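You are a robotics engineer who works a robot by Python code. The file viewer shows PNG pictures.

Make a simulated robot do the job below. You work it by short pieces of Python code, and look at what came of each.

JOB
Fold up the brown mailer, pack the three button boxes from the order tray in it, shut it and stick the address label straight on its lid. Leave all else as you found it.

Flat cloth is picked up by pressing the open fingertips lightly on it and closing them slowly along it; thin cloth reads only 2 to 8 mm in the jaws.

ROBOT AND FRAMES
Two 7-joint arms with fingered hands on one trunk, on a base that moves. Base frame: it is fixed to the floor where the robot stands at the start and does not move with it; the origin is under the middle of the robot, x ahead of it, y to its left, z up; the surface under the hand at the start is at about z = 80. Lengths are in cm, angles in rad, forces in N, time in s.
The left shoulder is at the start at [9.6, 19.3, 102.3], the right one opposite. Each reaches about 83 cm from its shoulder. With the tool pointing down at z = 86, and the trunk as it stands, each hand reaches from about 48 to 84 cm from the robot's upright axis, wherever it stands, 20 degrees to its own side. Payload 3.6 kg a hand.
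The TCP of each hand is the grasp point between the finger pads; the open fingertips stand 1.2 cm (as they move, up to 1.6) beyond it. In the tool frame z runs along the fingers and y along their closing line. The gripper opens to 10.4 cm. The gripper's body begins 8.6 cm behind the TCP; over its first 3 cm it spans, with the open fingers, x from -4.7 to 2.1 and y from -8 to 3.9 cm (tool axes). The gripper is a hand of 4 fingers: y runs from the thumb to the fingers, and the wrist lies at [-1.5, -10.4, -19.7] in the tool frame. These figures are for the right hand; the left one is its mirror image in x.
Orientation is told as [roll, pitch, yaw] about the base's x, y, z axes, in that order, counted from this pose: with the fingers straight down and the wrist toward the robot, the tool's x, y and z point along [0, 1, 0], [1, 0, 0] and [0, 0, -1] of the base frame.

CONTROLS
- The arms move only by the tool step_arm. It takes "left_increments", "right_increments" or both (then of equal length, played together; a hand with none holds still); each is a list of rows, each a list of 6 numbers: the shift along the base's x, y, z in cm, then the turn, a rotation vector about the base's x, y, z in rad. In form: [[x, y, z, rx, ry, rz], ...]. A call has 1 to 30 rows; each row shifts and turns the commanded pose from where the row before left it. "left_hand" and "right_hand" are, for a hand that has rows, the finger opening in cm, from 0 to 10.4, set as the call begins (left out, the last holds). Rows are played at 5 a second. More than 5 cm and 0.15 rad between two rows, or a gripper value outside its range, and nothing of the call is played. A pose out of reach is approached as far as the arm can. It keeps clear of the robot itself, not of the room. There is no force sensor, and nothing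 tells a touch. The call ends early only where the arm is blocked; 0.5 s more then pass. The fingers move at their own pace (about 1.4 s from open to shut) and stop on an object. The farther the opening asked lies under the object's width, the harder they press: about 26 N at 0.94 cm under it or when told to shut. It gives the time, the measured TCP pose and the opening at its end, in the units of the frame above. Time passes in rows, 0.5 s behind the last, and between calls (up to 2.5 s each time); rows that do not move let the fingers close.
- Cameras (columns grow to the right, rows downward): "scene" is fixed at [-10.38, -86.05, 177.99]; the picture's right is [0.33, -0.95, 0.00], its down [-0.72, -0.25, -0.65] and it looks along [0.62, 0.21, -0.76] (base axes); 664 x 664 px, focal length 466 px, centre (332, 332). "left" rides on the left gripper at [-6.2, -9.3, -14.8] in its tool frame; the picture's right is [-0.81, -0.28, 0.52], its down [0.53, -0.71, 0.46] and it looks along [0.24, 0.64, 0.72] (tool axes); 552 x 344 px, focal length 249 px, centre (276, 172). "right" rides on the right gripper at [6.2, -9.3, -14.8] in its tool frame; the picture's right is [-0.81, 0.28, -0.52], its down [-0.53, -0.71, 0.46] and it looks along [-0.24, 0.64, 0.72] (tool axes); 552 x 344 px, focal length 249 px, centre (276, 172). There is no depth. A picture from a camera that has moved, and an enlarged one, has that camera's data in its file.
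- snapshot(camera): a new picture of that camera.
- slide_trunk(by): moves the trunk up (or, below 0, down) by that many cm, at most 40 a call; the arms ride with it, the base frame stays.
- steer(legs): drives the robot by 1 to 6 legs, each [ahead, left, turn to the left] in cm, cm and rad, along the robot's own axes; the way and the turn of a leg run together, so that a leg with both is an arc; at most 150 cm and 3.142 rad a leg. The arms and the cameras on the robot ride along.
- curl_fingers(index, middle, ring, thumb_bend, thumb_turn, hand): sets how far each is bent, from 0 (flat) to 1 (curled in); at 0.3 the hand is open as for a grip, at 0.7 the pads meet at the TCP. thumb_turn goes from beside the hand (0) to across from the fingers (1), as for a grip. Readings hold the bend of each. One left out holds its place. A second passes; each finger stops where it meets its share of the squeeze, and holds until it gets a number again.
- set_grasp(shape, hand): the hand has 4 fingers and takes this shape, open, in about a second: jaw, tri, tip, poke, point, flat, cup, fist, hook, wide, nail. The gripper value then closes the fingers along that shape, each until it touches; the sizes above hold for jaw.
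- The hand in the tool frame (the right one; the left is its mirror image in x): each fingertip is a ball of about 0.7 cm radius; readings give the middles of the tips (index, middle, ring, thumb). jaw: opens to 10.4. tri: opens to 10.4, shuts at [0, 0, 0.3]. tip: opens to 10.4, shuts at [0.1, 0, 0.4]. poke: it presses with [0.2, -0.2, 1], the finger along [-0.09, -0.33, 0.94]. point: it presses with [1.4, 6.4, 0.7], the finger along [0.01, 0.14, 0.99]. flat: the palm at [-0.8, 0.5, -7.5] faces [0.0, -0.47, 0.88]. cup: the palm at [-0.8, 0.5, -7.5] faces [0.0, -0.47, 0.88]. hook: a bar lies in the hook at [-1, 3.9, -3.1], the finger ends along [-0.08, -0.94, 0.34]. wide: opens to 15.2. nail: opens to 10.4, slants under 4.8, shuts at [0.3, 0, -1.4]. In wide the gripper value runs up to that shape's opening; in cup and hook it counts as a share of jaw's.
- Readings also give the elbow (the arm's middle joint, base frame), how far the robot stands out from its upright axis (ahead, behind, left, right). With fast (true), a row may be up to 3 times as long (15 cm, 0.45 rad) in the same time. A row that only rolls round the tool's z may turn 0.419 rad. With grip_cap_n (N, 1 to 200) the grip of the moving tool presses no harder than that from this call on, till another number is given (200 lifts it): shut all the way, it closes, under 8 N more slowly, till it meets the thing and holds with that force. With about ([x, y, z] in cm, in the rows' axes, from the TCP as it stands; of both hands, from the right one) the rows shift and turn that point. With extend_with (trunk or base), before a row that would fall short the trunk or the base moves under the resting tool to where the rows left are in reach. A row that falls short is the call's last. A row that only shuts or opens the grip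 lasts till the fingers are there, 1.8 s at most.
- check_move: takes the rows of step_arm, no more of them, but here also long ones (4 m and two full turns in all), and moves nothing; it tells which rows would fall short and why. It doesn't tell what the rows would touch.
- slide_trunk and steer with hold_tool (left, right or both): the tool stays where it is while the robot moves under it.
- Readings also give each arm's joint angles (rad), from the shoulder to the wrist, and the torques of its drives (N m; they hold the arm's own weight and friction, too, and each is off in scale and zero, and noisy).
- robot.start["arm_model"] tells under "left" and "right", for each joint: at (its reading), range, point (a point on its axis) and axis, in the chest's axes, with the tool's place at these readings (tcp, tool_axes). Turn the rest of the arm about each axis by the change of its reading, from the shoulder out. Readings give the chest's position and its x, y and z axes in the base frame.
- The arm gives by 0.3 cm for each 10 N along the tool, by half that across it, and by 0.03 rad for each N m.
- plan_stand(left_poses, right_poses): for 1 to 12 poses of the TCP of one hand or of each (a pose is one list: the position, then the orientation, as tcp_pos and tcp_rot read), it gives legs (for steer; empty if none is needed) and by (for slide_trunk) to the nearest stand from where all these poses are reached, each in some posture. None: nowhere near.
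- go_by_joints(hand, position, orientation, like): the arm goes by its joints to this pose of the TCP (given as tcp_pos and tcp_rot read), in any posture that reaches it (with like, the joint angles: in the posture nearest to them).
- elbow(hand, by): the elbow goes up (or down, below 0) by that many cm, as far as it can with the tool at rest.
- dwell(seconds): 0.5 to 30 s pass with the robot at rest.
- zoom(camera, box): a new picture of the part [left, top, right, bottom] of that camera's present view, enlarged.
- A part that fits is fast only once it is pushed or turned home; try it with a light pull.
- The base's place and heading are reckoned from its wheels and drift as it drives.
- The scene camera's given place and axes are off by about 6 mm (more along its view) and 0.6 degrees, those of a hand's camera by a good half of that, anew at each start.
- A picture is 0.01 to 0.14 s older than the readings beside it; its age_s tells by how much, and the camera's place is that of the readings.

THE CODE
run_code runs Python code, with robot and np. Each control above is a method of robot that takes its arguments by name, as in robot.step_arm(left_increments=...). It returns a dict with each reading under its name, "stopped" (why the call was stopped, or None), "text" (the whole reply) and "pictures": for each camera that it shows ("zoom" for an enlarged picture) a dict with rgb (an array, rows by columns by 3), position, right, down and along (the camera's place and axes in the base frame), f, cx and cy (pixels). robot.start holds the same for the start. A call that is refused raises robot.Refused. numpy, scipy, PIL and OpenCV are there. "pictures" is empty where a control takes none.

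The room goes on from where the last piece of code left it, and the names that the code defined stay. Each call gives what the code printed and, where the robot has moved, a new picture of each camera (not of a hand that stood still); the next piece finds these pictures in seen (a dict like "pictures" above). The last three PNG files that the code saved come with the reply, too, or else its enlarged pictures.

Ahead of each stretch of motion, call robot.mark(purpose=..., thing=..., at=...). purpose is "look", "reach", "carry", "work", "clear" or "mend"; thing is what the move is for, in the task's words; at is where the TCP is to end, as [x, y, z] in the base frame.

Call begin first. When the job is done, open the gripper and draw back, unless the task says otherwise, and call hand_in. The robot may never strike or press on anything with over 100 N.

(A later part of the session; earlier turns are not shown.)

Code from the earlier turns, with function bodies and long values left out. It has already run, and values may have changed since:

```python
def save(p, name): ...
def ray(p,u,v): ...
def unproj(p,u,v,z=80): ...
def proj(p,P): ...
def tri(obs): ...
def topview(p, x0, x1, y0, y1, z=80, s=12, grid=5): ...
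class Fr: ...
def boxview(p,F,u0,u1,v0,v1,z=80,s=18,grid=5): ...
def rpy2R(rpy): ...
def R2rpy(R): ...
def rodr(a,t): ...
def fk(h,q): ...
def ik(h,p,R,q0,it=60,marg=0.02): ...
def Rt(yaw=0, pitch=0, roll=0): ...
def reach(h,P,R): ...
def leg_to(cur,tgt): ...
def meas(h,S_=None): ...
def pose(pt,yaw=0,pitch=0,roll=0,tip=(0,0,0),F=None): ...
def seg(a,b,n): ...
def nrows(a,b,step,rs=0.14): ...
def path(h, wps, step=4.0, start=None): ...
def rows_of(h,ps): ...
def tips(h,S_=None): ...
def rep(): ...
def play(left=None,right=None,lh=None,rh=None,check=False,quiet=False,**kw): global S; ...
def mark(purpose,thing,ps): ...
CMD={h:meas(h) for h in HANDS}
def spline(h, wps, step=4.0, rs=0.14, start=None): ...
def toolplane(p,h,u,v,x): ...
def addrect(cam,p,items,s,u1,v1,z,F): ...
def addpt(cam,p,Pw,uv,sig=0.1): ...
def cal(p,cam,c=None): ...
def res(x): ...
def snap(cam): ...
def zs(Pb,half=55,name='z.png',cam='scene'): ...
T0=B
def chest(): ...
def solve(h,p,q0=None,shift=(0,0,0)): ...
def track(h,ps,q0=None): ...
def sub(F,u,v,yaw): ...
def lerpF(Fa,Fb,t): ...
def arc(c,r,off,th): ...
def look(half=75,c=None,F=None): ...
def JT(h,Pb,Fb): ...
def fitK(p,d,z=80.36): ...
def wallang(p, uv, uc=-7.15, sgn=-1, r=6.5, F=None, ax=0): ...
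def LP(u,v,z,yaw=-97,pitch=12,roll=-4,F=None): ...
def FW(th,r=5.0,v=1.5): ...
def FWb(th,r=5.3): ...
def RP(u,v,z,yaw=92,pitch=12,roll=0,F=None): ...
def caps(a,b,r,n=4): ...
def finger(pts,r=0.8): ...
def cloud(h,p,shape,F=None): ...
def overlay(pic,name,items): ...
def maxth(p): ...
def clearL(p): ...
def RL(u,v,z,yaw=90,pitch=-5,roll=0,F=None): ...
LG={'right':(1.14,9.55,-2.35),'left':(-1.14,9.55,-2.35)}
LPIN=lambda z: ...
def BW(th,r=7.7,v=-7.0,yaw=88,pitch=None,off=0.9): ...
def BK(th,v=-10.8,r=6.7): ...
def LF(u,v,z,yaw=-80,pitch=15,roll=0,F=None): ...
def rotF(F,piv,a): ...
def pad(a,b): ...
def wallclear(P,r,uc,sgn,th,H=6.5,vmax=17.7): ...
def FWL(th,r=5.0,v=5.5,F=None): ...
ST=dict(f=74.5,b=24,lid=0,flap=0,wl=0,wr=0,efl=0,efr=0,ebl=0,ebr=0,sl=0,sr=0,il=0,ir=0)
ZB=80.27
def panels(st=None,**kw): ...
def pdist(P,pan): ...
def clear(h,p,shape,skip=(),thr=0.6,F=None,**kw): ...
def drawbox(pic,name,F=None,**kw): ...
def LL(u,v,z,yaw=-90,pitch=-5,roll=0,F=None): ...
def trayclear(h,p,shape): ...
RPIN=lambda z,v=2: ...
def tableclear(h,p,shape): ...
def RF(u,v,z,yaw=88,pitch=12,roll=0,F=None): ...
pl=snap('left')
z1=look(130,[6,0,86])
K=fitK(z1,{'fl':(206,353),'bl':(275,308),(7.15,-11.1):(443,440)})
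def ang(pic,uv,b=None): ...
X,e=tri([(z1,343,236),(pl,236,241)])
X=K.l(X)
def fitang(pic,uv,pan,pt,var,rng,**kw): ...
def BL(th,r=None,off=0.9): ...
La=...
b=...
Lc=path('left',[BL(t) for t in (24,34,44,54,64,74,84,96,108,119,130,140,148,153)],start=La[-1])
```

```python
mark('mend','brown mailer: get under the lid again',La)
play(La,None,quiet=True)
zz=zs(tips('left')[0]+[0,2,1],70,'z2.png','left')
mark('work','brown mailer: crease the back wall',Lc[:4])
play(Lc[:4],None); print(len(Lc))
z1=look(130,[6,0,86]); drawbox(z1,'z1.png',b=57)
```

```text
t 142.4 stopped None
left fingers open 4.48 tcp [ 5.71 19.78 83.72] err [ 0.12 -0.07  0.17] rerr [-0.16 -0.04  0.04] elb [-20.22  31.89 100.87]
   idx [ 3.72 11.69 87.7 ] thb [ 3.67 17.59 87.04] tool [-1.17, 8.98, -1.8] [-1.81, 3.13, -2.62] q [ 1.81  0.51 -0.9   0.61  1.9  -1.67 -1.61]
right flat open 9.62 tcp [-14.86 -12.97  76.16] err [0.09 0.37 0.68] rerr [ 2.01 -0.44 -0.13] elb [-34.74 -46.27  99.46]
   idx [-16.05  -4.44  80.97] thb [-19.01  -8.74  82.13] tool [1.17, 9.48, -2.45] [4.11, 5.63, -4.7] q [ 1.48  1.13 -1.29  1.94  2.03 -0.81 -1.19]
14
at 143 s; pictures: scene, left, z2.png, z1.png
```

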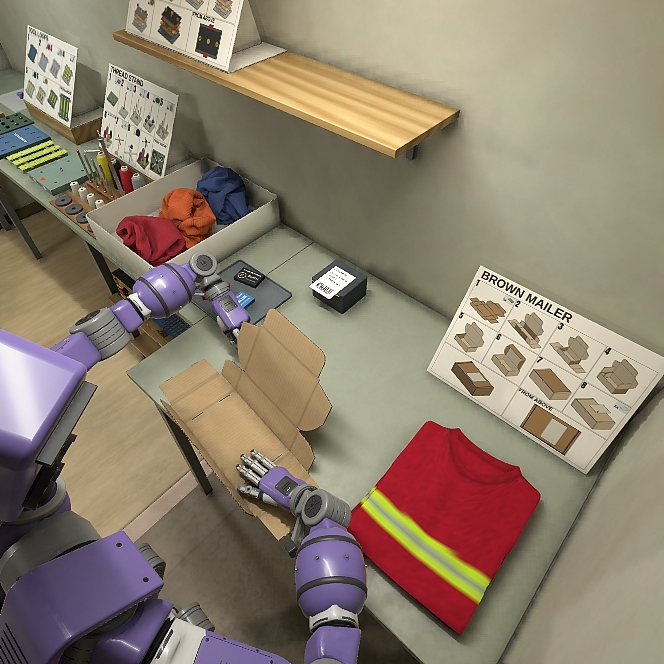

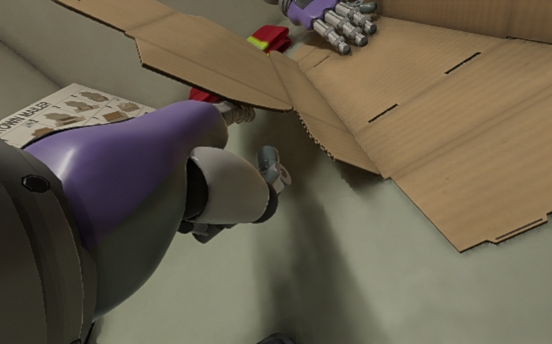

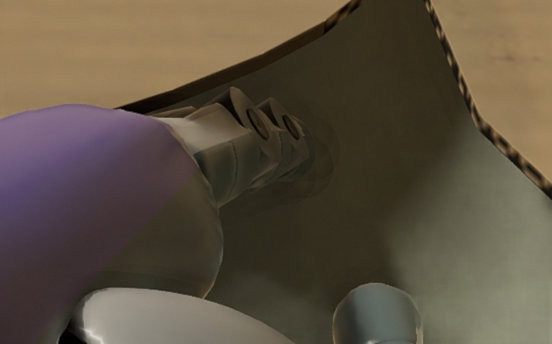

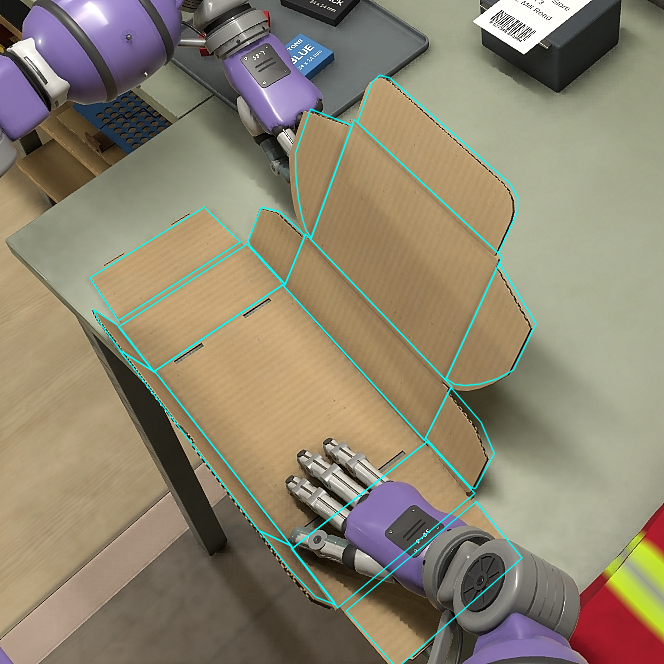

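```python
play(Lc[4:11],None)
z1=look(130,[0,0,86]); drawbox(z1,'z1.png',b=127,lid=5)
```

```text
t 144.4 stopped None
left fingers open 5.78 tcp [-5.54 13.67 89.24] err [-0.01 -0.05  0.12] rerr [-0.09 -0.36  0.54] elb [-22.02  36.55 103.79]
   idx [-9.4   3.51 88.84] thb [-8.31 10.45 90.6 ] tool [-1.02, 10.28, -3.39] [-1.81, 3.13, -2.62] q [ 1.9   0.69 -1.13  1.68  1.62 -1.67 -0.87]
right flat open 0.0 tcp [-14.82 -13.04  76.15] err [0.13 0.3  0.67] rerr [ 1.96 -0.55 -0.04] elb [-34.76 -46.7   99.59]
   idx [-15.98  -4.12  81.19] thb [-18.98  -8.81  82.1 ] tool [1.12, 9.92, -2.58] [4.11, 5.63, -4.7] q [ 1.48  1.13 -1.3   1.93  2.03 -0.81 -1.2 ]
at 145 s; pictures: scene, right, left, z1.png
```

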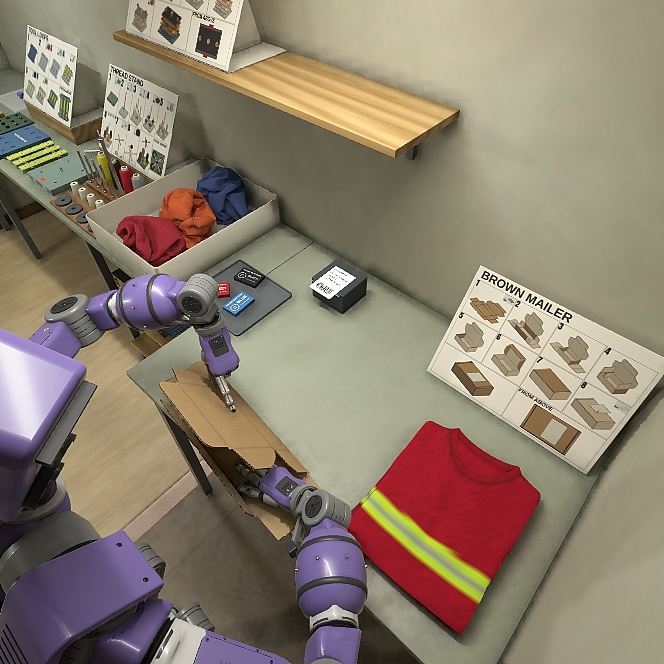

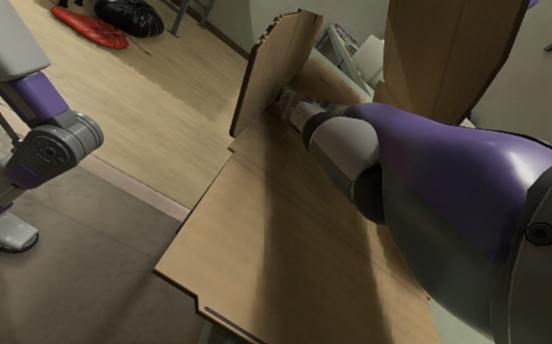

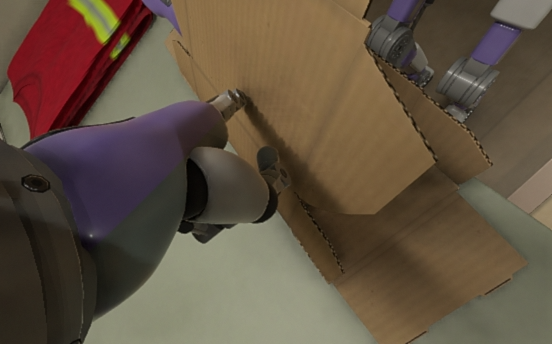

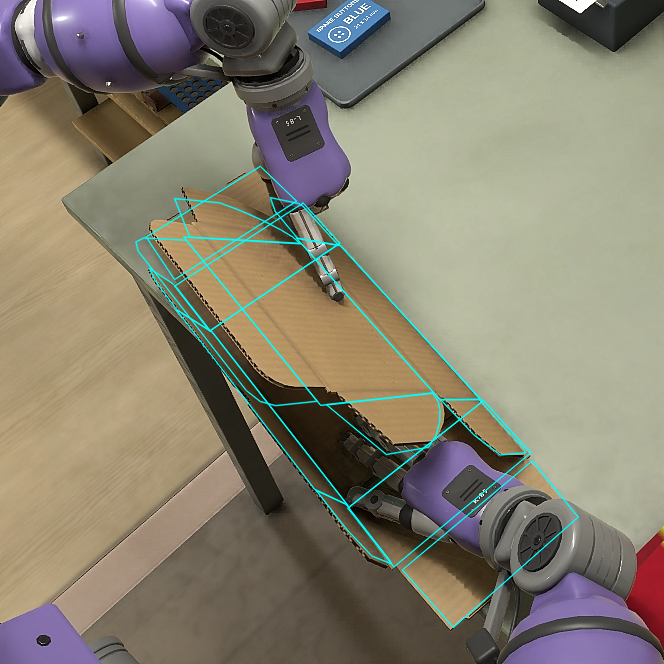

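```python
Ld=path('left',[BL(t,8.8) for t in (141,151,159)])
play(Ld,None)
za=look(130,[0,0,86]); drawbox(za,'za.png',b=147,lid=5)
```

```text
t 147.2 stopped None
left fingers open 5.7 tcp [-7.86 13.62 87.27] err [ 0.33 -0.15  0.57] rerr [-1.68 -0.13  1.37] elb [-22.43  36.8  102.73]
   idx [-10.85   3.52  85.61] thb [-10.62  10.23  88.21] tool [-0.37, 10.16, -3.2] [-1.81, 3.13, -2.62] q [ 1.87  0.7  -1.19  1.83  1.53 -1.68 -0.74]
right flat open 0.0 tcp [-14.85 -13.09  76.15] err [0.1  0.24 0.67] rerr [ 2.3  -0.44  0.1 ] elb [-34.52 -46.65  99.64]
   idx [-16.03  -4.21  81.25] thb [-19.01  -8.91  82.14] tool [1.12, 9.92, -2.58] [4.11, 5.63, -4.7] q [ 1.48  1.13 -1.29  1.93  2.04 -0.81 -1.21]
at 147 s; pictures: scene, left, z1.png, za.png
```

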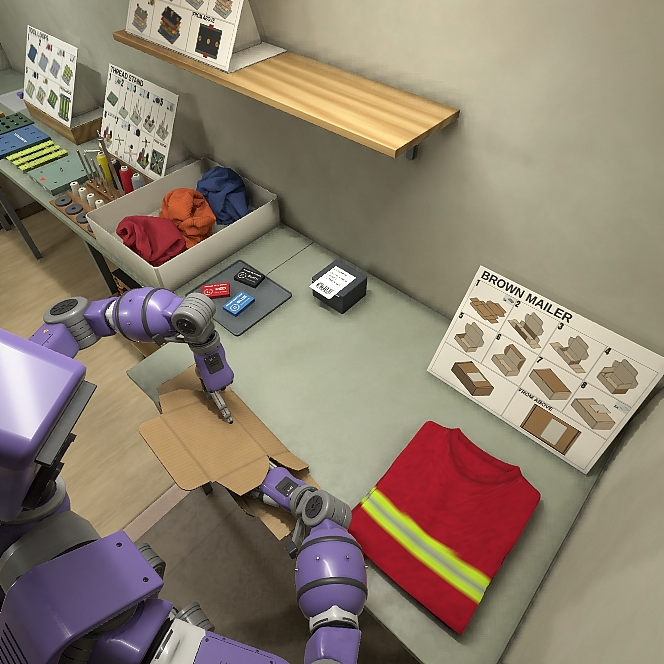

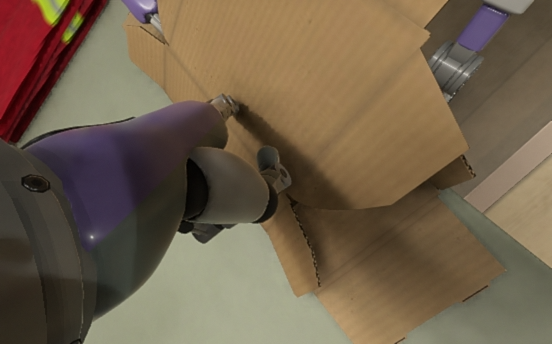

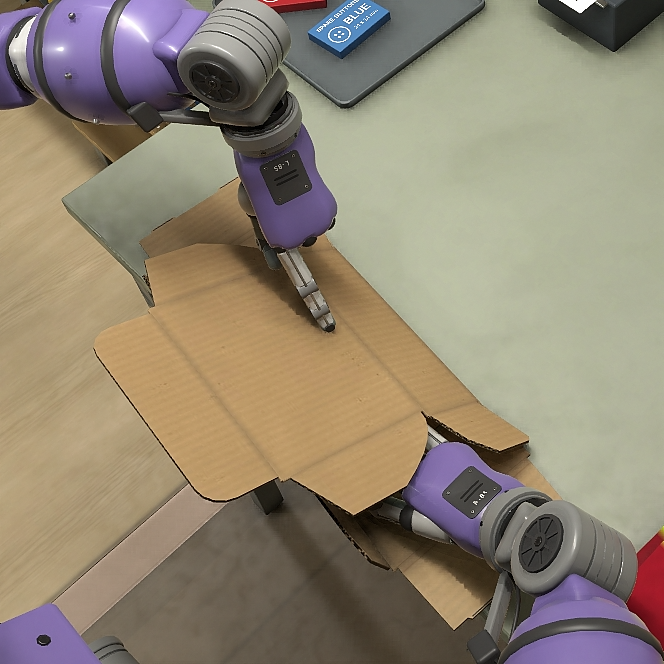

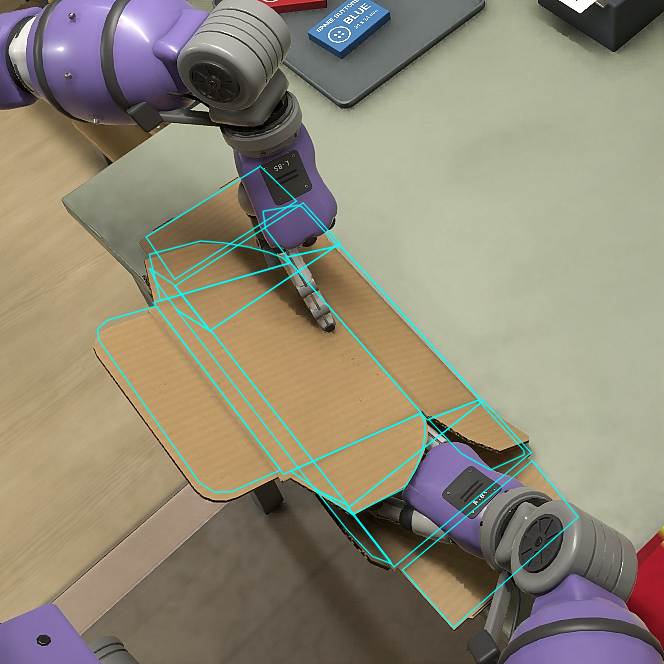

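```python
Le=path('left',[BL(t,9.3) for t in (145,128,110,94,80,66)])
Le+=spline('left',[LL(13.5,15,88,-90,0),LL(12,17.5,85.5,-90,-20)],step=2.5,start=Le[-1])
print([clear('left',p,'long',thr=0.6,b=70,lid=0) for p in Le[-6:]],[trayclear('left',p,'long') for p in Le[-3:]])
mark('clear','brown mailer: back wall',Le)
play(Le,None)
z1=look(130,[0,0,86]); drawbox(z1,'z1.png',b=72,lid=0)
```

```text
[{}, {}, {}, {}, {}, {}] [(6.1, 86.6), (5.9, 85.7), (5.7, 84.8)]
t 150.9 stopped None
left fingers open 5.06 tcp [ 4.53 28.1  86.77] err [ 0.05 -0.01  0.21] rerr [-0.09 -0.26  0.21] elb [-21.81  36.52 105.17]
   idx [ 2.31 18.4  85.85] thb [ 2.34 24.46 88.16] tool [-1.24, 9.59, -2.51] [-1.81, 3.13, -2.62] q [ 1.96  0.68 -1.17  1.02  1.59 -1.66 -1.34]
right flat open 0.0 tcp [-14.9  -13.19  76.08] err [0.04 0.15 0.6 ] rerr [ 2.07 -0.71  0.26] elb [-34.83 -46.71  99.47]
   idx [-16.13  -4.28  81.14] thb [-19.11  -8.99  82.03] tool [1.12, 9.92, -2.58] [4.11, 5.63, -4.7] q [ 1.48  1.13 -1.29  1.94  2.04 -0.81 -1.21]
at 151 s; pictures: scene, left, z1.png
```

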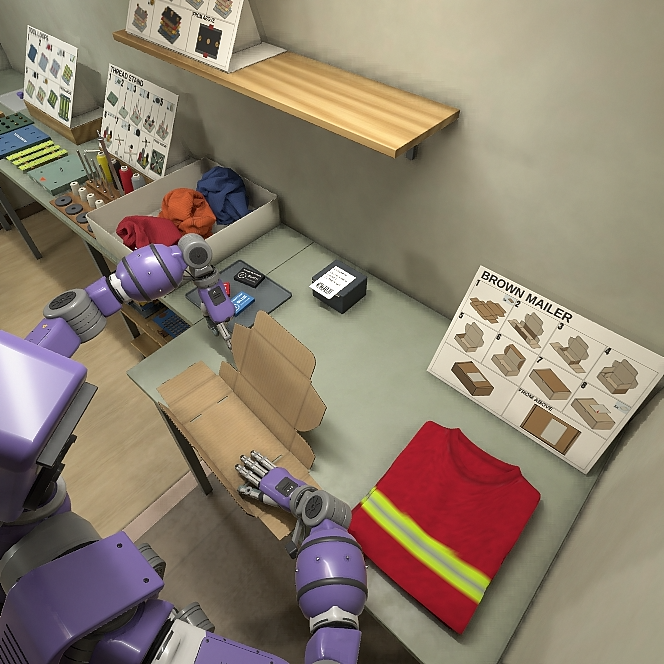

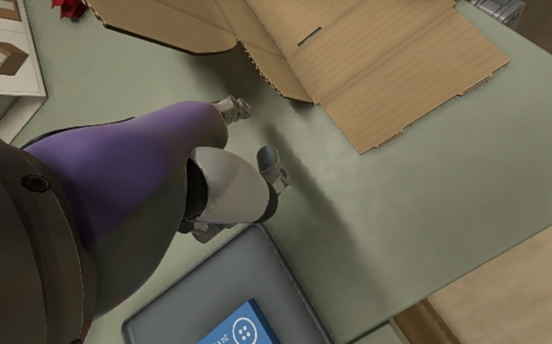

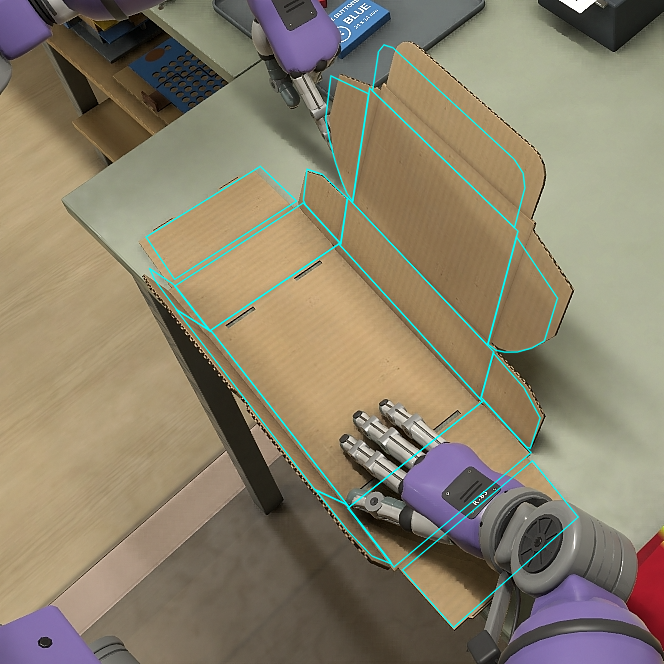

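```python
K=fitK(z1,{'fl':(241,317),'bl':(308,271),(5.25,-10.64):(459,413)})
b=fitang(z1,(492,348),'lid',(-10.2,0),'b',(0,100)); print(b, fitang(z1,(352,202),'lid',(10.2,0),'b',(0,100)))
print(fitang(z1,(536,221),'lid',(-10.2,13.85),'lid',(-50,50),b=b[0]), wallang(z1,(300,470)),wallang(z1,(200,349)))
def earpt(w,sd,a,s=4.3,h=3.0,off=0.85,th=None):
    sg=-1 if w=='f' else 1; sv=1 if sd=='l' else -1; th=np.radians(ST[w] if th is None else th); a=np.radians(a)
    d=np.array([sg*np.cos(th),0,np.sin(th)]); n=np.array([-sg*np.sin(th),0,np.cos(th)]); V=np.array([0,1.,0])
    return np.array([sg*7.15,sv*11.03,ZB])+h*d+s*(sv*np.cos(a)*V+np.sin(a)*n)+off*(sv*np.sin(a)*V-np.cos(a)*n)
```

```text
K in T0 [-11.92   2.23] yaw -5.45 res 0.11
(66.0, 3.4) (67.0, 2.2)
(-1.5, 2.9) [(76.7, -8.7), (-88.4, -2.4)] [(74.1, 6.3), (-85.4, 14.6)]
at 151 s; pictures: none, as the robot has not moved
```

```python
ST.update(b=66,lid=-1.5,f=75)
def EB(a,h='left',s=4.3):
    sd=h[0]; sv=1 if sd=='l' else -1; p=earpt('b',sd,a,s=s,th=66+9*np.cos(np.radians(a)))
    return pose(p,-sv*np.interp(a,[20,90,160],[95,75,42]),-33,tip=LG[h],F=K)
def EF(a,h='left',s=4.3):
    sd=h[0]; sv=1 if sd=='l' else -1; p=earpt('f',sd,a,s=s,th=75+9*np.cos(np.radians(a)))
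    return pose(p,-sv*np.interp(a,[20,90,160],[85,98,115]),-33,tip=LG[h],F=K)
for a in (-15,10,35,60,85,110,130,148,162):
    p=EB(a); print(a,K.l(p[0]+p[1]@LG['left']),clear('left',p,'long',thr=0.8,ebl=min(max(a,0),150),b=66+9*np.cos(np.radians(a))),round(solve('left',p)[1],2))
for a in (-15,10,35,60,85,110,130,148,162):
    p=EF(a); print(a,K.l(p[0]+p[1]@LG['left']),clear('left',p,'long',thr=0.8,ebl=74,efl=min(max(a,0),150),f=75+9*np.cos(np.radians(a))),round(solve('left',p)[1],2))
```

```text
-15 [ 9.81 14.96 82.65] {'ebl': (0.5, 48)} 0.0
10 [ 8.02 15.41 83.14] {'ebl': (-0.4, 48)} 0.0
35 [ 6.31 15.04 83.65] {'ebl': (-0.2, 52)} 0.03
60 [ 5.04 13.92 84.2 ] {'ebl': (-0.2, 52)} 0.02
85 [ 4.46 12.25 84.69] {'ebl': (-0.3, 52)} 0.0
110 [ 4.66 10.36 84.91] {'ebl': (-0.3, 52)} 0.02
130 [ 5.31  8.92 84.78] {'ebl': (-0.2, 52)} 0.0
148 [ 6.17  7.83 84.4 ] {'ebl': (-0.2, 52)} 0.03
162 [ 6.96  7.2  83.95] {'ebl': (-0.7, 52)} 0.0
-15 [-9.4  14.96 83.04] {} 0.01
10 [-7.56 15.41 83.24] {'efl': (-0.1, 52)} 0.0
35 [-5.79 15.04 83.48] {'efl': (-0.2, 52)} 0.0
60 [-4.45 13.92 83.82] {'efl': (-0.3, 52)} 0.0
85 [-3.81 12.25 84.21] {'efl': (-0.3, 52)} 0.0
110 [-3.96 10.36 84.47] {'efl': (-0.3, 52)} 0.0
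130 [-4.62  8.92 84.44] {'efl': (-0.2, 52)} 0.0
148 [-5.54  7.83 84.19] {'efl': (-0.2, 52)} 0.0
162 [-6.39  7.2  83.87] {'efl': (-0.7, 52)} 0.0
at 151 s; pictures: none, as the robot has not moved
```

```python
La=spline('left',[EB(-22)],step=2)
Lb=path('left',[EB(a) for a in (0,20,40,60,80,100,118,134,148,160)],start=La[-1])
r=play(La+Lb,None,check=True)
if 'every row' in r['text']:
    mark('work','brown mailer: fold the left back ear',Lb)
    play(La+Lb,None)
    za=look(70,[3,8,84]); drawbox(za,'za.png',ebl=148,b=58)
```

```text
13 rows: every row is in reach
left fingertips at the last pose, as now bent (base frame): [[40.7, -44.2, 84.2], [40.4, -36.9, 92.5], [41.9, -36.5, 93.1], [38.3, -39.3, 87.8]]
t 154.0 stopped None
left fingers open 4.97 tcp [-9.83 16.18 87.3 ] err [ 0.02 -0.26  0.05] rerr [ 0.08 -0.25 -0.07] elb [-23.93  39.25 104.28]
   idx [-4.05  9.2  84.01] thb [-8.43 11.97 87.79] tool [-0.47, 9.39, -2.16] [-1.81, 3.13, -2.62] q [ 1.9   0.78 -1.23  1.87  1.43 -1.71  0.22]
right flat open 0.0 tcp [-14.89 -13.21  76.04] err [0.05 0.12 0.56] rerr [ 2.35 -0.5  -0.43] elb [-34.86 -46.57  99.61]
   idx [-16.    -4.32  81.14] thb [-19.03  -9.    82.03] tool [1.12, 9.92, -2.58] [4.11, 5.63, -4.7] q [ 1.47  1.13 -1.29  1.93  2.04 -0.8  -1.21]
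at 154 s; pictures: scene, left, z1.png, za.png
```

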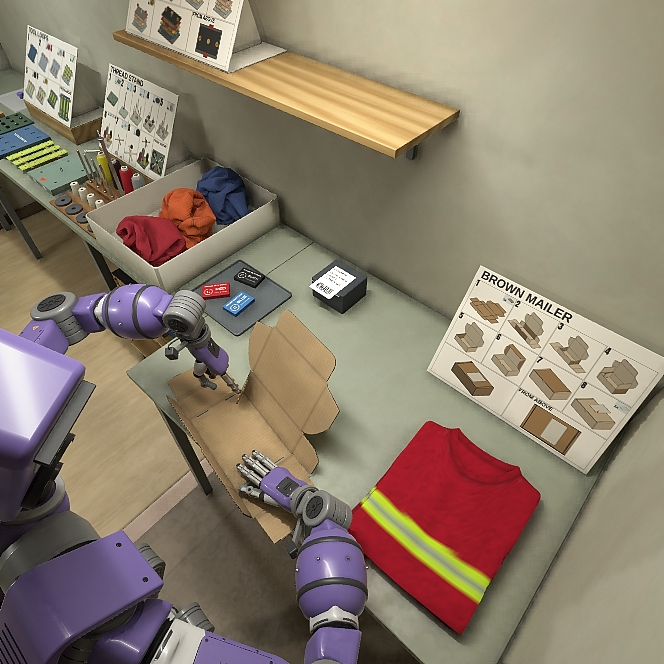

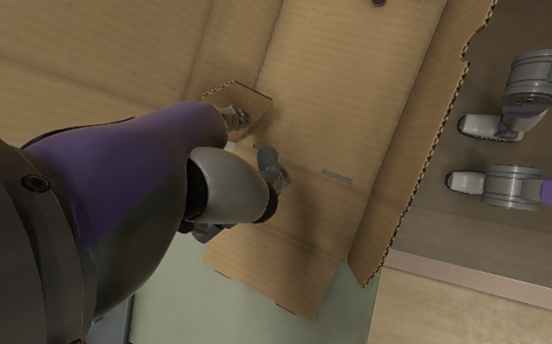

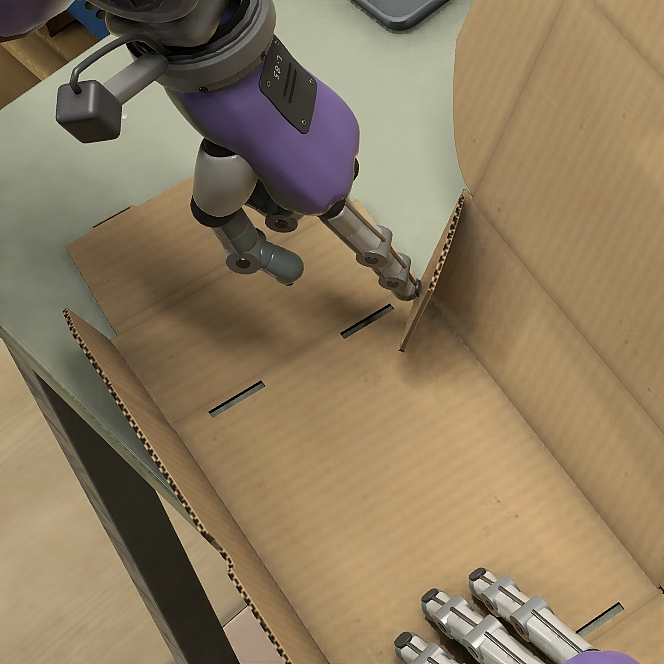

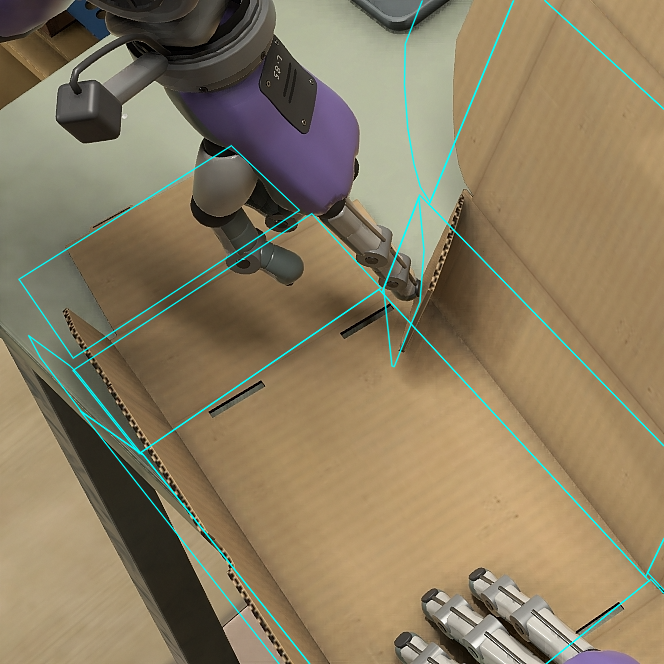

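```python
K=fitK(za,{'fl':(236,399),'bl':(367,321),(5.25,-10.64):(621,608)})
b=fitang(za,(472,195),'lid',(10.2,0),'b',(0,100)); print(b)
print(fitang(za,(401,351),'ebl',(6.7,0.6),'ebl',(60,170),b=b[0]), fitang(za,(416,292),'ebl',(6.7,4.8),'ebl',(60,170),b=b[0]))
print(K.l(T0.w(tips('right'))),K.l(T0.w(tips('left')))[0])
drawbox(za,'za.png',ebl=125,b=b[0])
```

```text
K in T0 [-11.06   1.77] yaw -10.17 res 0.13
(56.5, 5.5)
(137.0, 0.4) (132.0, 8.8)
[[ -3.78  -6.87  81.14]
 [ -1.67  -5.65  80.73]
 [  0.61  -6.19  81.  ]
 [ -5.94 -12.01  82.03]] [ 5.59  8.55 84.01]
at 154 s; pictures: za.png
```

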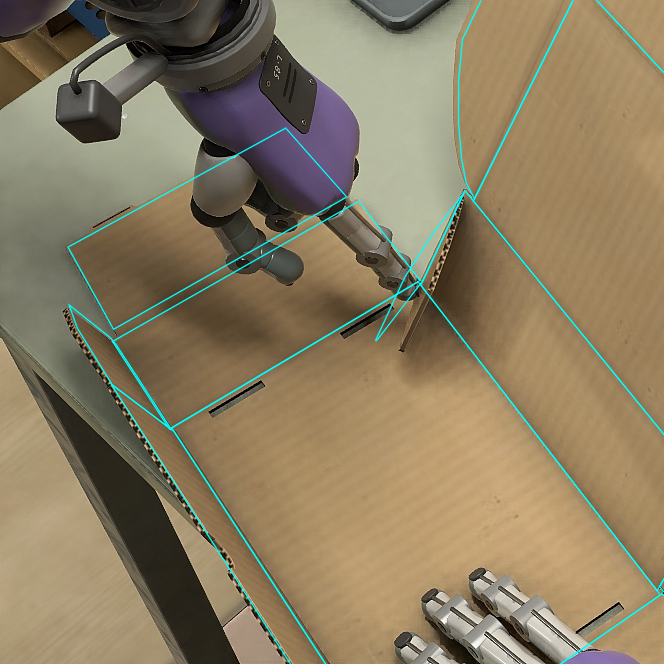

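```python
p,R_=CMD['right']; Rh=path('right',[(p-[0,0,1.1],R_)],step=0.4)
def EB(a,h='left',s=4.6,th0=64):
    sd=h[0]; sv=1 if sd=='l' else -1; p=earpt('b',sd,a,s=s,h=2.7,th=th0+9*np.cos(np.radians(a)))
    return pose(p,-sv*np.interp(a,[20,90,160],[95,75,42]),-33,tip=LG[h],F=K)
La=[CMD['left']]*3+path('left',[EB(150),EB(161)],step=0.7)
mark('work','brown mailer: fold the left back ear',La)
play(La,Rh)
za=look(70,[3,8,84]); drawbox(za,'za.png',ebl=148,b=55)
Lb=path('left',[EB(a) for a in (140,118,96,76,58)])+[]
Lb+=spline('left',[LL(3.5,17.5,85.5,-85,-33)],start=Lb[-1])
mark('clear','brown mailer: left back ear',Lb)
play(Lb,None)
z1=look(90,[0,4,84]); drawbox(z1,'z1.png',ebl=72,b=62)
```

```text
t 156.4 stopped None
left fingers open 4.67 tcp [-7.9  15.4  87.11] err [ 0.06 -0.06  0.08] rerr [ 0.03 -0.22 -0.13] elb [-22.55  37.4  104.04]
   idx [-2.86  8.49 83.66] thb [-6.85 11.08 87.6 ] tool [-0.25, 9.05, -1.75] [-1.81, 3.13, -2.62] q [ 1.91  0.72 -1.24  1.78  1.41 -1.71  0.1 ]
right flat open 9.61 tcp [-14.74 -13.08  75.58] err [0.2  0.25 1.2 ] rerr [ 4.01 -0.84 -0.64] elb [-35.3  -46.59  99.23]
   idx [-15.87  -4.54  80.84] thb [-18.9   -9.03  81.66] tool [1.15, 9.7, -2.55] [4.11, 5.63, -4.7] q [ 1.44  1.12 -1.28  1.9   2.08 -0.79 -1.27]
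t 158.9 stopped None
left fingers open 5.03 tcp [-2.56 27.44 88.89] err [-0.   -0.09  0.16] rerr [-0.28  0.07 -0.01] elb [-25.55  40.63 105.8 ]
   idx [-4.58 18.17 85.69] thb [-4.73 23.57 89.4 ] tool [-1.18, 9.65, -2.39] [-1.81, 3.13, -2.62] q [ 1.96  0.85 -1.22  1.55  1.5  -1.73 -0.99]
right flat open 9.61 tcp [-14.72 -12.96  75.67] err [0.23 0.37 1.29] rerr [ 4.3 -0.9 -0.6] elb [-35.3  -46.59  99.23]
   idx [-15.97  -4.5   80.71] thb [-18.88  -8.94  81.77] tool [1.26, 9.57, -2.32] [4.11, 5.63, -4.7] q [ 1.44  1.12 -1.28  1.9   2.09 -0.79 -1.28]
at 159 s; pictures: scene, right, left, za.png, z1.png
```

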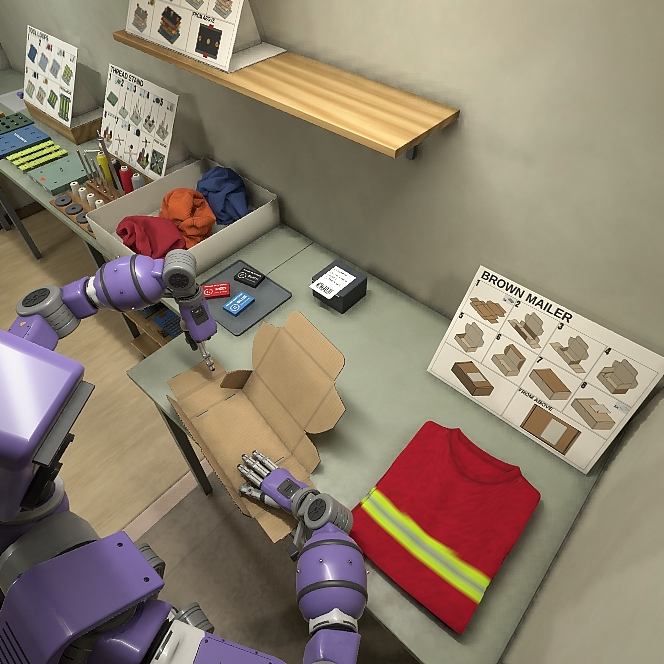

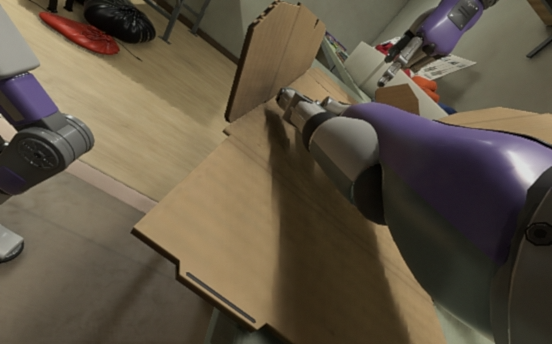

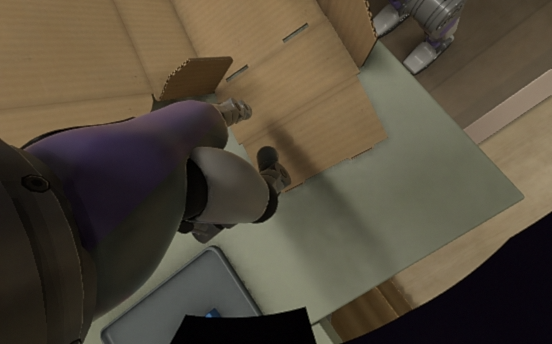

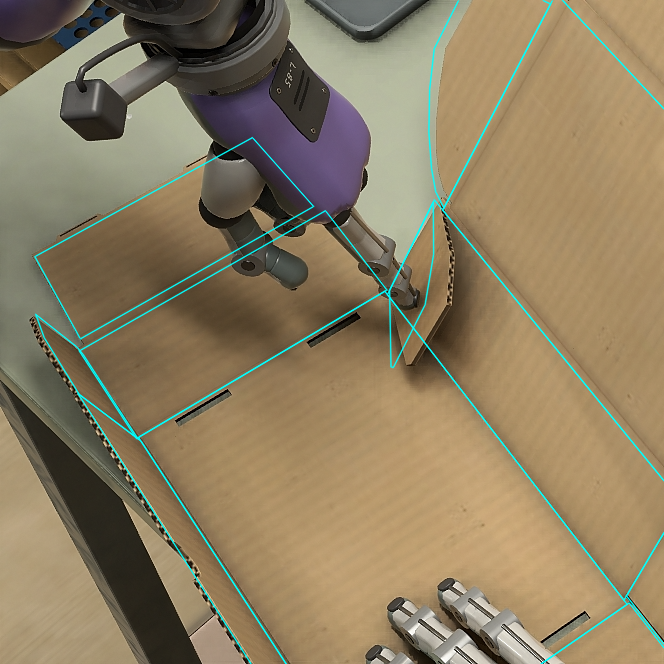

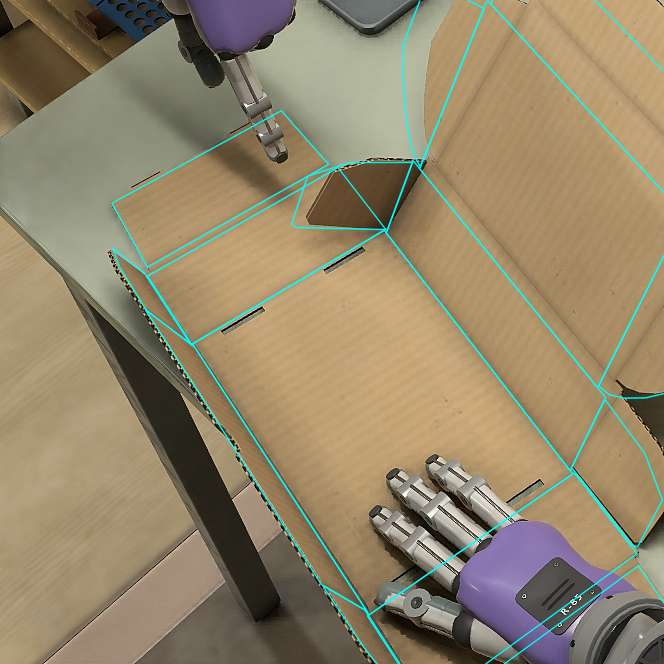

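```python
b=fitang(z1,(428,157),'lid',(10.2,0),'b',(0,100)); print(b, fitang(z1,(307,220),'ebl',(6.7,0.6),'ebl',(40,170),b=b[0]))
ST.update(b=b[0],ebl=77)
def EF(a,h='left',s=4.6,th0=75):
    sd=h[0]; sv=1 if sd=='l' else -1; p=earpt('f',sd,a,s=s,h=2.7,th=th0+9*np.cos(np.radians(a)))
    return pose(p,-sv*np.interp(a,[20,90,160],[85,98,118]),-33,tip=LG[h],F=K)
La=spline('left',[LL(-5,20,85.5,-85,-33),LL(-10,19.5,84.5,-85,-33),EF(-24)],step=3)
Lb=path('left',[EF(a) for a in (0,20,40,60,80,100,118,134,148,158,166)],start=La[-1])
Lc=path('left',[EF(a) for a in (145,122,100,80,62)],start=Lb[-1]); Lc+=spline('left',[LL(-2.5,17.5,85.5,-90,-33)],start=Lc[-1])
print([clear('left',p,'long',thr=0.5) for p in La],clear('left',Lb[-1],'long',thr=1,efl=160,f=66))
r=play(La+Lb+Lc,None,check=True)
if 'every row' in r['text']:
    mark('work','brown mailer: fold the left front ear',Lb)
    play(La+Lb,None)
    za=look(70,[-3,8,84]); drawbox(za,'za.png',efl=160,f=66)
    mark('clear','brown mailer: left front ear',Lc)
    play(Lc,None)
    z1=look(90,[0,4,84]); drawbox(z1,'z1.png',efl=77,f=70)
```

```text
(55.0, 9.7) (79.5, 8.5)
[{}, {}, {}, {}, {}, {}, {}] {'f': (1.0, 52), 'efl': (-0.6, 52)}
25 rows: every row is in reach
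left fingertips at the last pose, as now bent (base frame): [[39.3, -32.0, 85.6], [44.9, -27.4, 94.0], [46.1, -28.3, 94.6], [41.7, -27.2, 89.3]]
t 163.0 stopped None
left fingers open 5.67 tcp [-9.55 16.03 86.98] err [ 0.03 -0.14  0.23] rerr [-0.06 -0.08  0.13] elb [-23.55  38.35 103.93]
   idx [-16.85   8.71  84.08] thb [-13.48  13.96  87.47] tool [-1.24, 10.19, -3.16] [-1.81, 3.13, -2.62] q [ 1.9   0.76 -1.26  1.96  1.51 -1.73 -1.07]
right flat open 0.0 tcp [-14.72 -12.99  75.66] err [0.23 0.34 1.28] rerr [ 4.3 -0.9 -0.6] elb [-35.3  -46.59  99.23]
   idx [-15.97  -4.53  80.7 ] thb [-18.88  -8.97  81.76] tool [1.26, 9.57, -2.32] [4.11, 5.63, -4.7] q [ 1.44  1.12 -1.28  1.9   2.09 -0.79 -1.28]
t 165.2 stopped None
left fingers open 5.01 tcp [-7.71 28.29 88.82] err [-0.04 -0.09  0.09] rerr [-0.08  0.16 -0.05] elb [-28.74  43.89 105.69]
   idx [-10.45  19.31  85.6 ] thb [-10.21  24.62  89.33] tool [-1.1, 9.58, -2.36] [-1.81, 3.13, -2.62] q [ 1.92  1.   -1.2   1.81  1.55 -1.73 -0.97]
right flat open 0.0 tcp [-14.73 -12.97  75.66] err [0.22 0.37 1.28] rerr [ 4.3  -0.78 -0.57] elb [-35.   -46.65  99.35]
   idx [-15.97  -4.51  80.7 ] thb [-18.88  -8.95  81.77] tool [1.26, 9.57, -2.32] [4.11, 5.63, -4.7] q [ 1.44  1.12 -1.28  1.9   2.09 -0.79 -1.28]
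at 165 s; pictures: scene, right, left, za.png, z1.png
```

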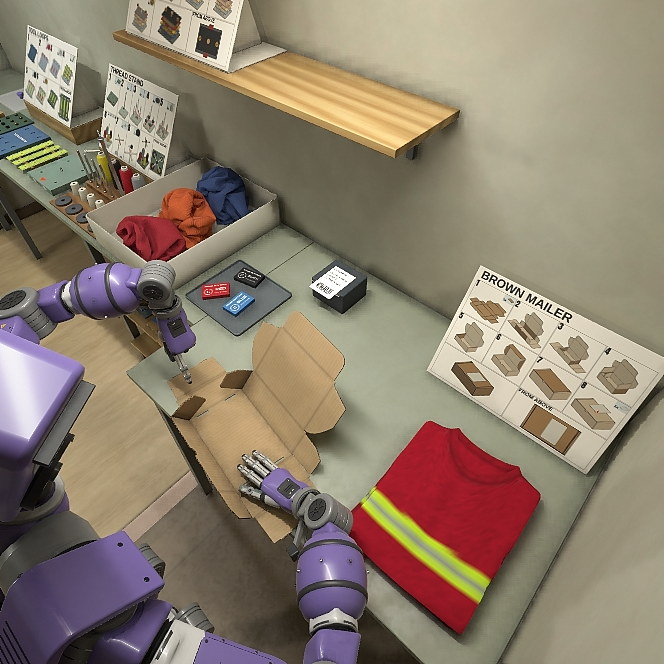

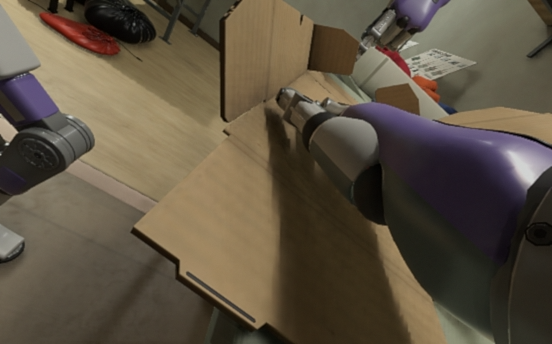

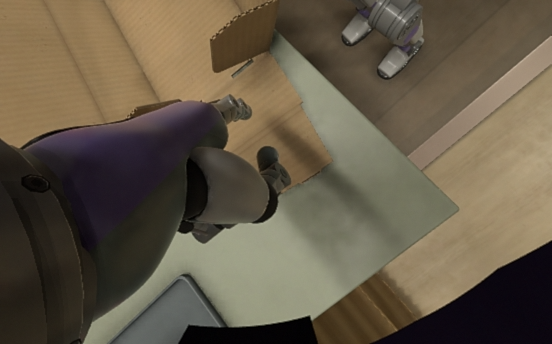

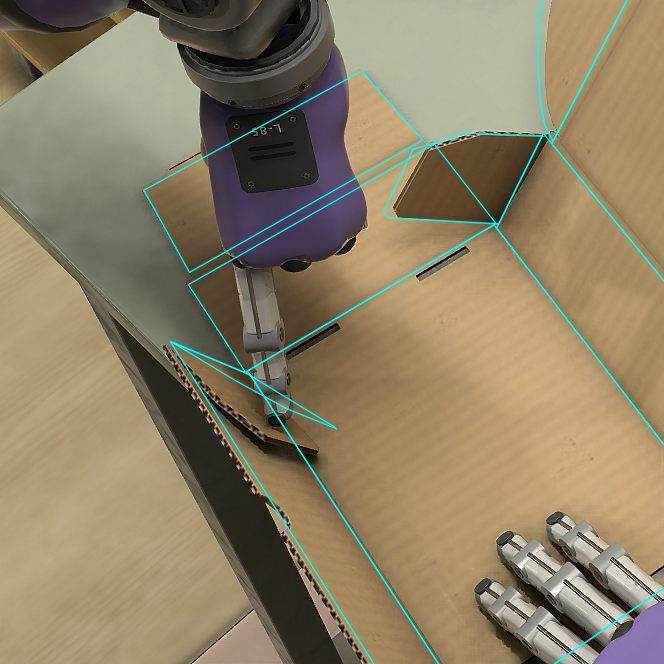

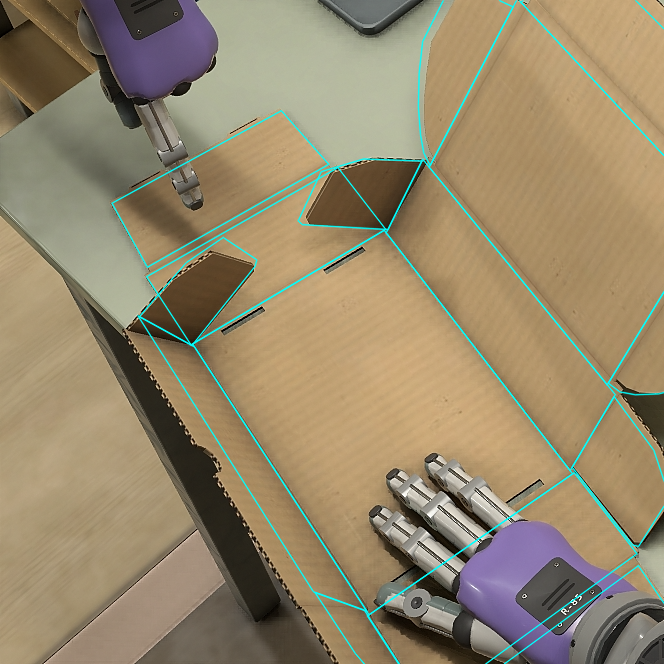

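```python
f_=fitang(z1,(127,329),'f',(11.03,6.5),'f',(30,100)); print(f_, fitang(z1,(255,262),'efl',(6.7,0.6),'efl',(40,170),f=f_[0]))
ST.update(f=f_[0],efl=80,ebl=79,b=55,lid=-1.5)
LPIN=lambda z: LL(0,0.5,z,-90,-42)
La=spline('left',[LL(-1.5,16,90,-90,-36),LL(0,4,89,-90,-42),LPIN(82)],step=3); La+=path('left',[LPIN(80.0)],step=0.5,start=La[-1])
print([clear('left',p,'long',thr=0.8) for p in La])
p0=K.l(T0.w(tips('right')))[1]
Ra=spline('right',[RF(p0[0],p0[1],82.5,100,10),RF(0,-14,86,98,0),RL(3,-20,88,92,-15)],step=3)
Rb=spline('right',[RL(11,-20,86,92,-28),EB(-24,'right',th0=58)],step=3,start=Ra[-1])
Rc=path('right',[EB(a,'right',th0=60) for a in (0,20,40,60,80,100,118,134,148,160)],start=Rb[-1])
print([clear('right',p,'flat',thr=0.5) for p in Ra],[clear('right',p,'long',thr=0.5) for p in Rb])
Pl,rl=cloud('left',La[-1],'long')
def hh(p,shape='long',h='right'):
    P,r_=cloud(h,p,shape); return round(float((np.linalg.norm(P[:,None]-Pl[None],axis=2)-r_[:,None]-rl[None]).min()),1)
print(hh(CMD['right'],'flat'),[hh(p) for p in Rc],hh(EF(166,'right',th0=66)))
r=play(La,[CMD['right']]*len(La)+Ra+Rb,check=True)
print([round(float(t[1]),2) for t in track('right',Ra+Rb+Rc)])
```

```text
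(61.0, 2.5) (84.5, 1.5)
[{}, {}, {}, {}, {}, {}, {}, {}, {}, {'base': (0.3, 52)}, {'base': (-0.2, 52)}, {'base': (-0.7, 52)}, {'base': (-0.6, 52)}]
[{'base': (0.2, 27)}, {}, {}, {}, {}, {}, {}, {}] [{}, {}, {}, {}, {}, {'ebr': (-0.2, 48)}]
4.8 [16.6, 16.0, 15.1, 14.0, 12.8, 11.5, 10.9, 10.4, 9.4, 8.1, 6.5] 5.8
27 rows: every row is in reach
left fingertips at the last pose, as now bent (base frame): [[32.0, -47.6, 80.1], [36.8, -44.2, 89.5], [38.0, -45.1, 90.1], [34.0, -43.2, 84.6]]
right fingertips at the last pose, as now bent (base frame): [[32.5, -66.0, 81.7], [34.8, -66.5, 80.8], [36.5, -68.0, 81.7], [29.0, -66.4, 85.8]]
[0.01, 0.0, 0.0, 0.0, 0.0, 0.0, 0.0, 0.0, 0.0, 0.0, 0.0, 0.0, 0.0, 0.0, 0.0, 0.04, 0.0, 0.0, 0.04, 0.03, 0.01, 0.01, 0.03, 0.03, 0.02]
at 165 s; pictures: scene
```

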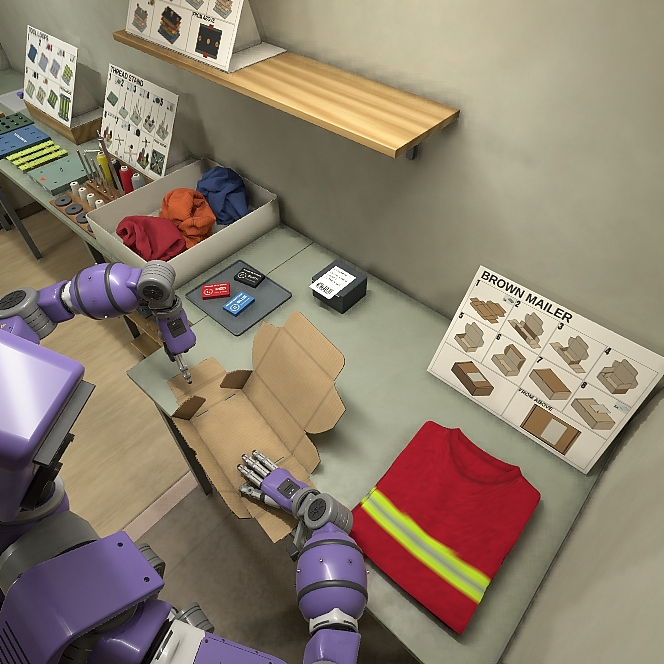

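```python
mark('reach','brown mailer: right back ear',Rb)
play(La,[CMD['right']]*(len(La)-6)+Ra,quiet=True)
S=robot.set_grasp(shape='point',hand='right'); S=robot.curl_fingers(index=0.0,hand='right')
Rb=spline('right',[RL(11.5,-20.5,85.5,92,-28),RL(11.3,-17.5,82.2,95,-30),EB(-30,'right',th0=55)],step=2.5)
play(None,Rb)
z1=look(90,[3,-8,84]); drawbox(z1,'z1.png')
```

```text
t 174.6 stopped None
left fingers open 4.96 tcp [-8.16 10.03 85.13] err [ 0.16 -0.56  0.49] rerr [-2.1   0.29  0.13] elb [-19.19  31.94 107.25]
   idx [-10.82   1.63  80.75] thb [-10.65   6.33  85.13] tool [-1.16, 9.51, -2.24] [-1.81, 3.13, -2.62] q [ 2.08  0.52 -1.54  1.78  1.48 -1.62 -0.48]
right fingers open 5.37 tcp [ -2.32 -24.05  84.52] err [ 0.11 -0.15  0.01] rerr [ 0.05 -0.   -0.07] elb [-23.55 -39.69 105.75]
   idx [ -2.71 -13.92  81.53] thb [ -3.7  -19.79  84.91] tool [1.32, 10.06, -2.96] [1.77, 3.24, -2.57] q [ 1.99  0.78 -1.4   1.54  1.5  -1.57 -0.73]
at 175 s; pictures: scene, right, left, z1.png
```

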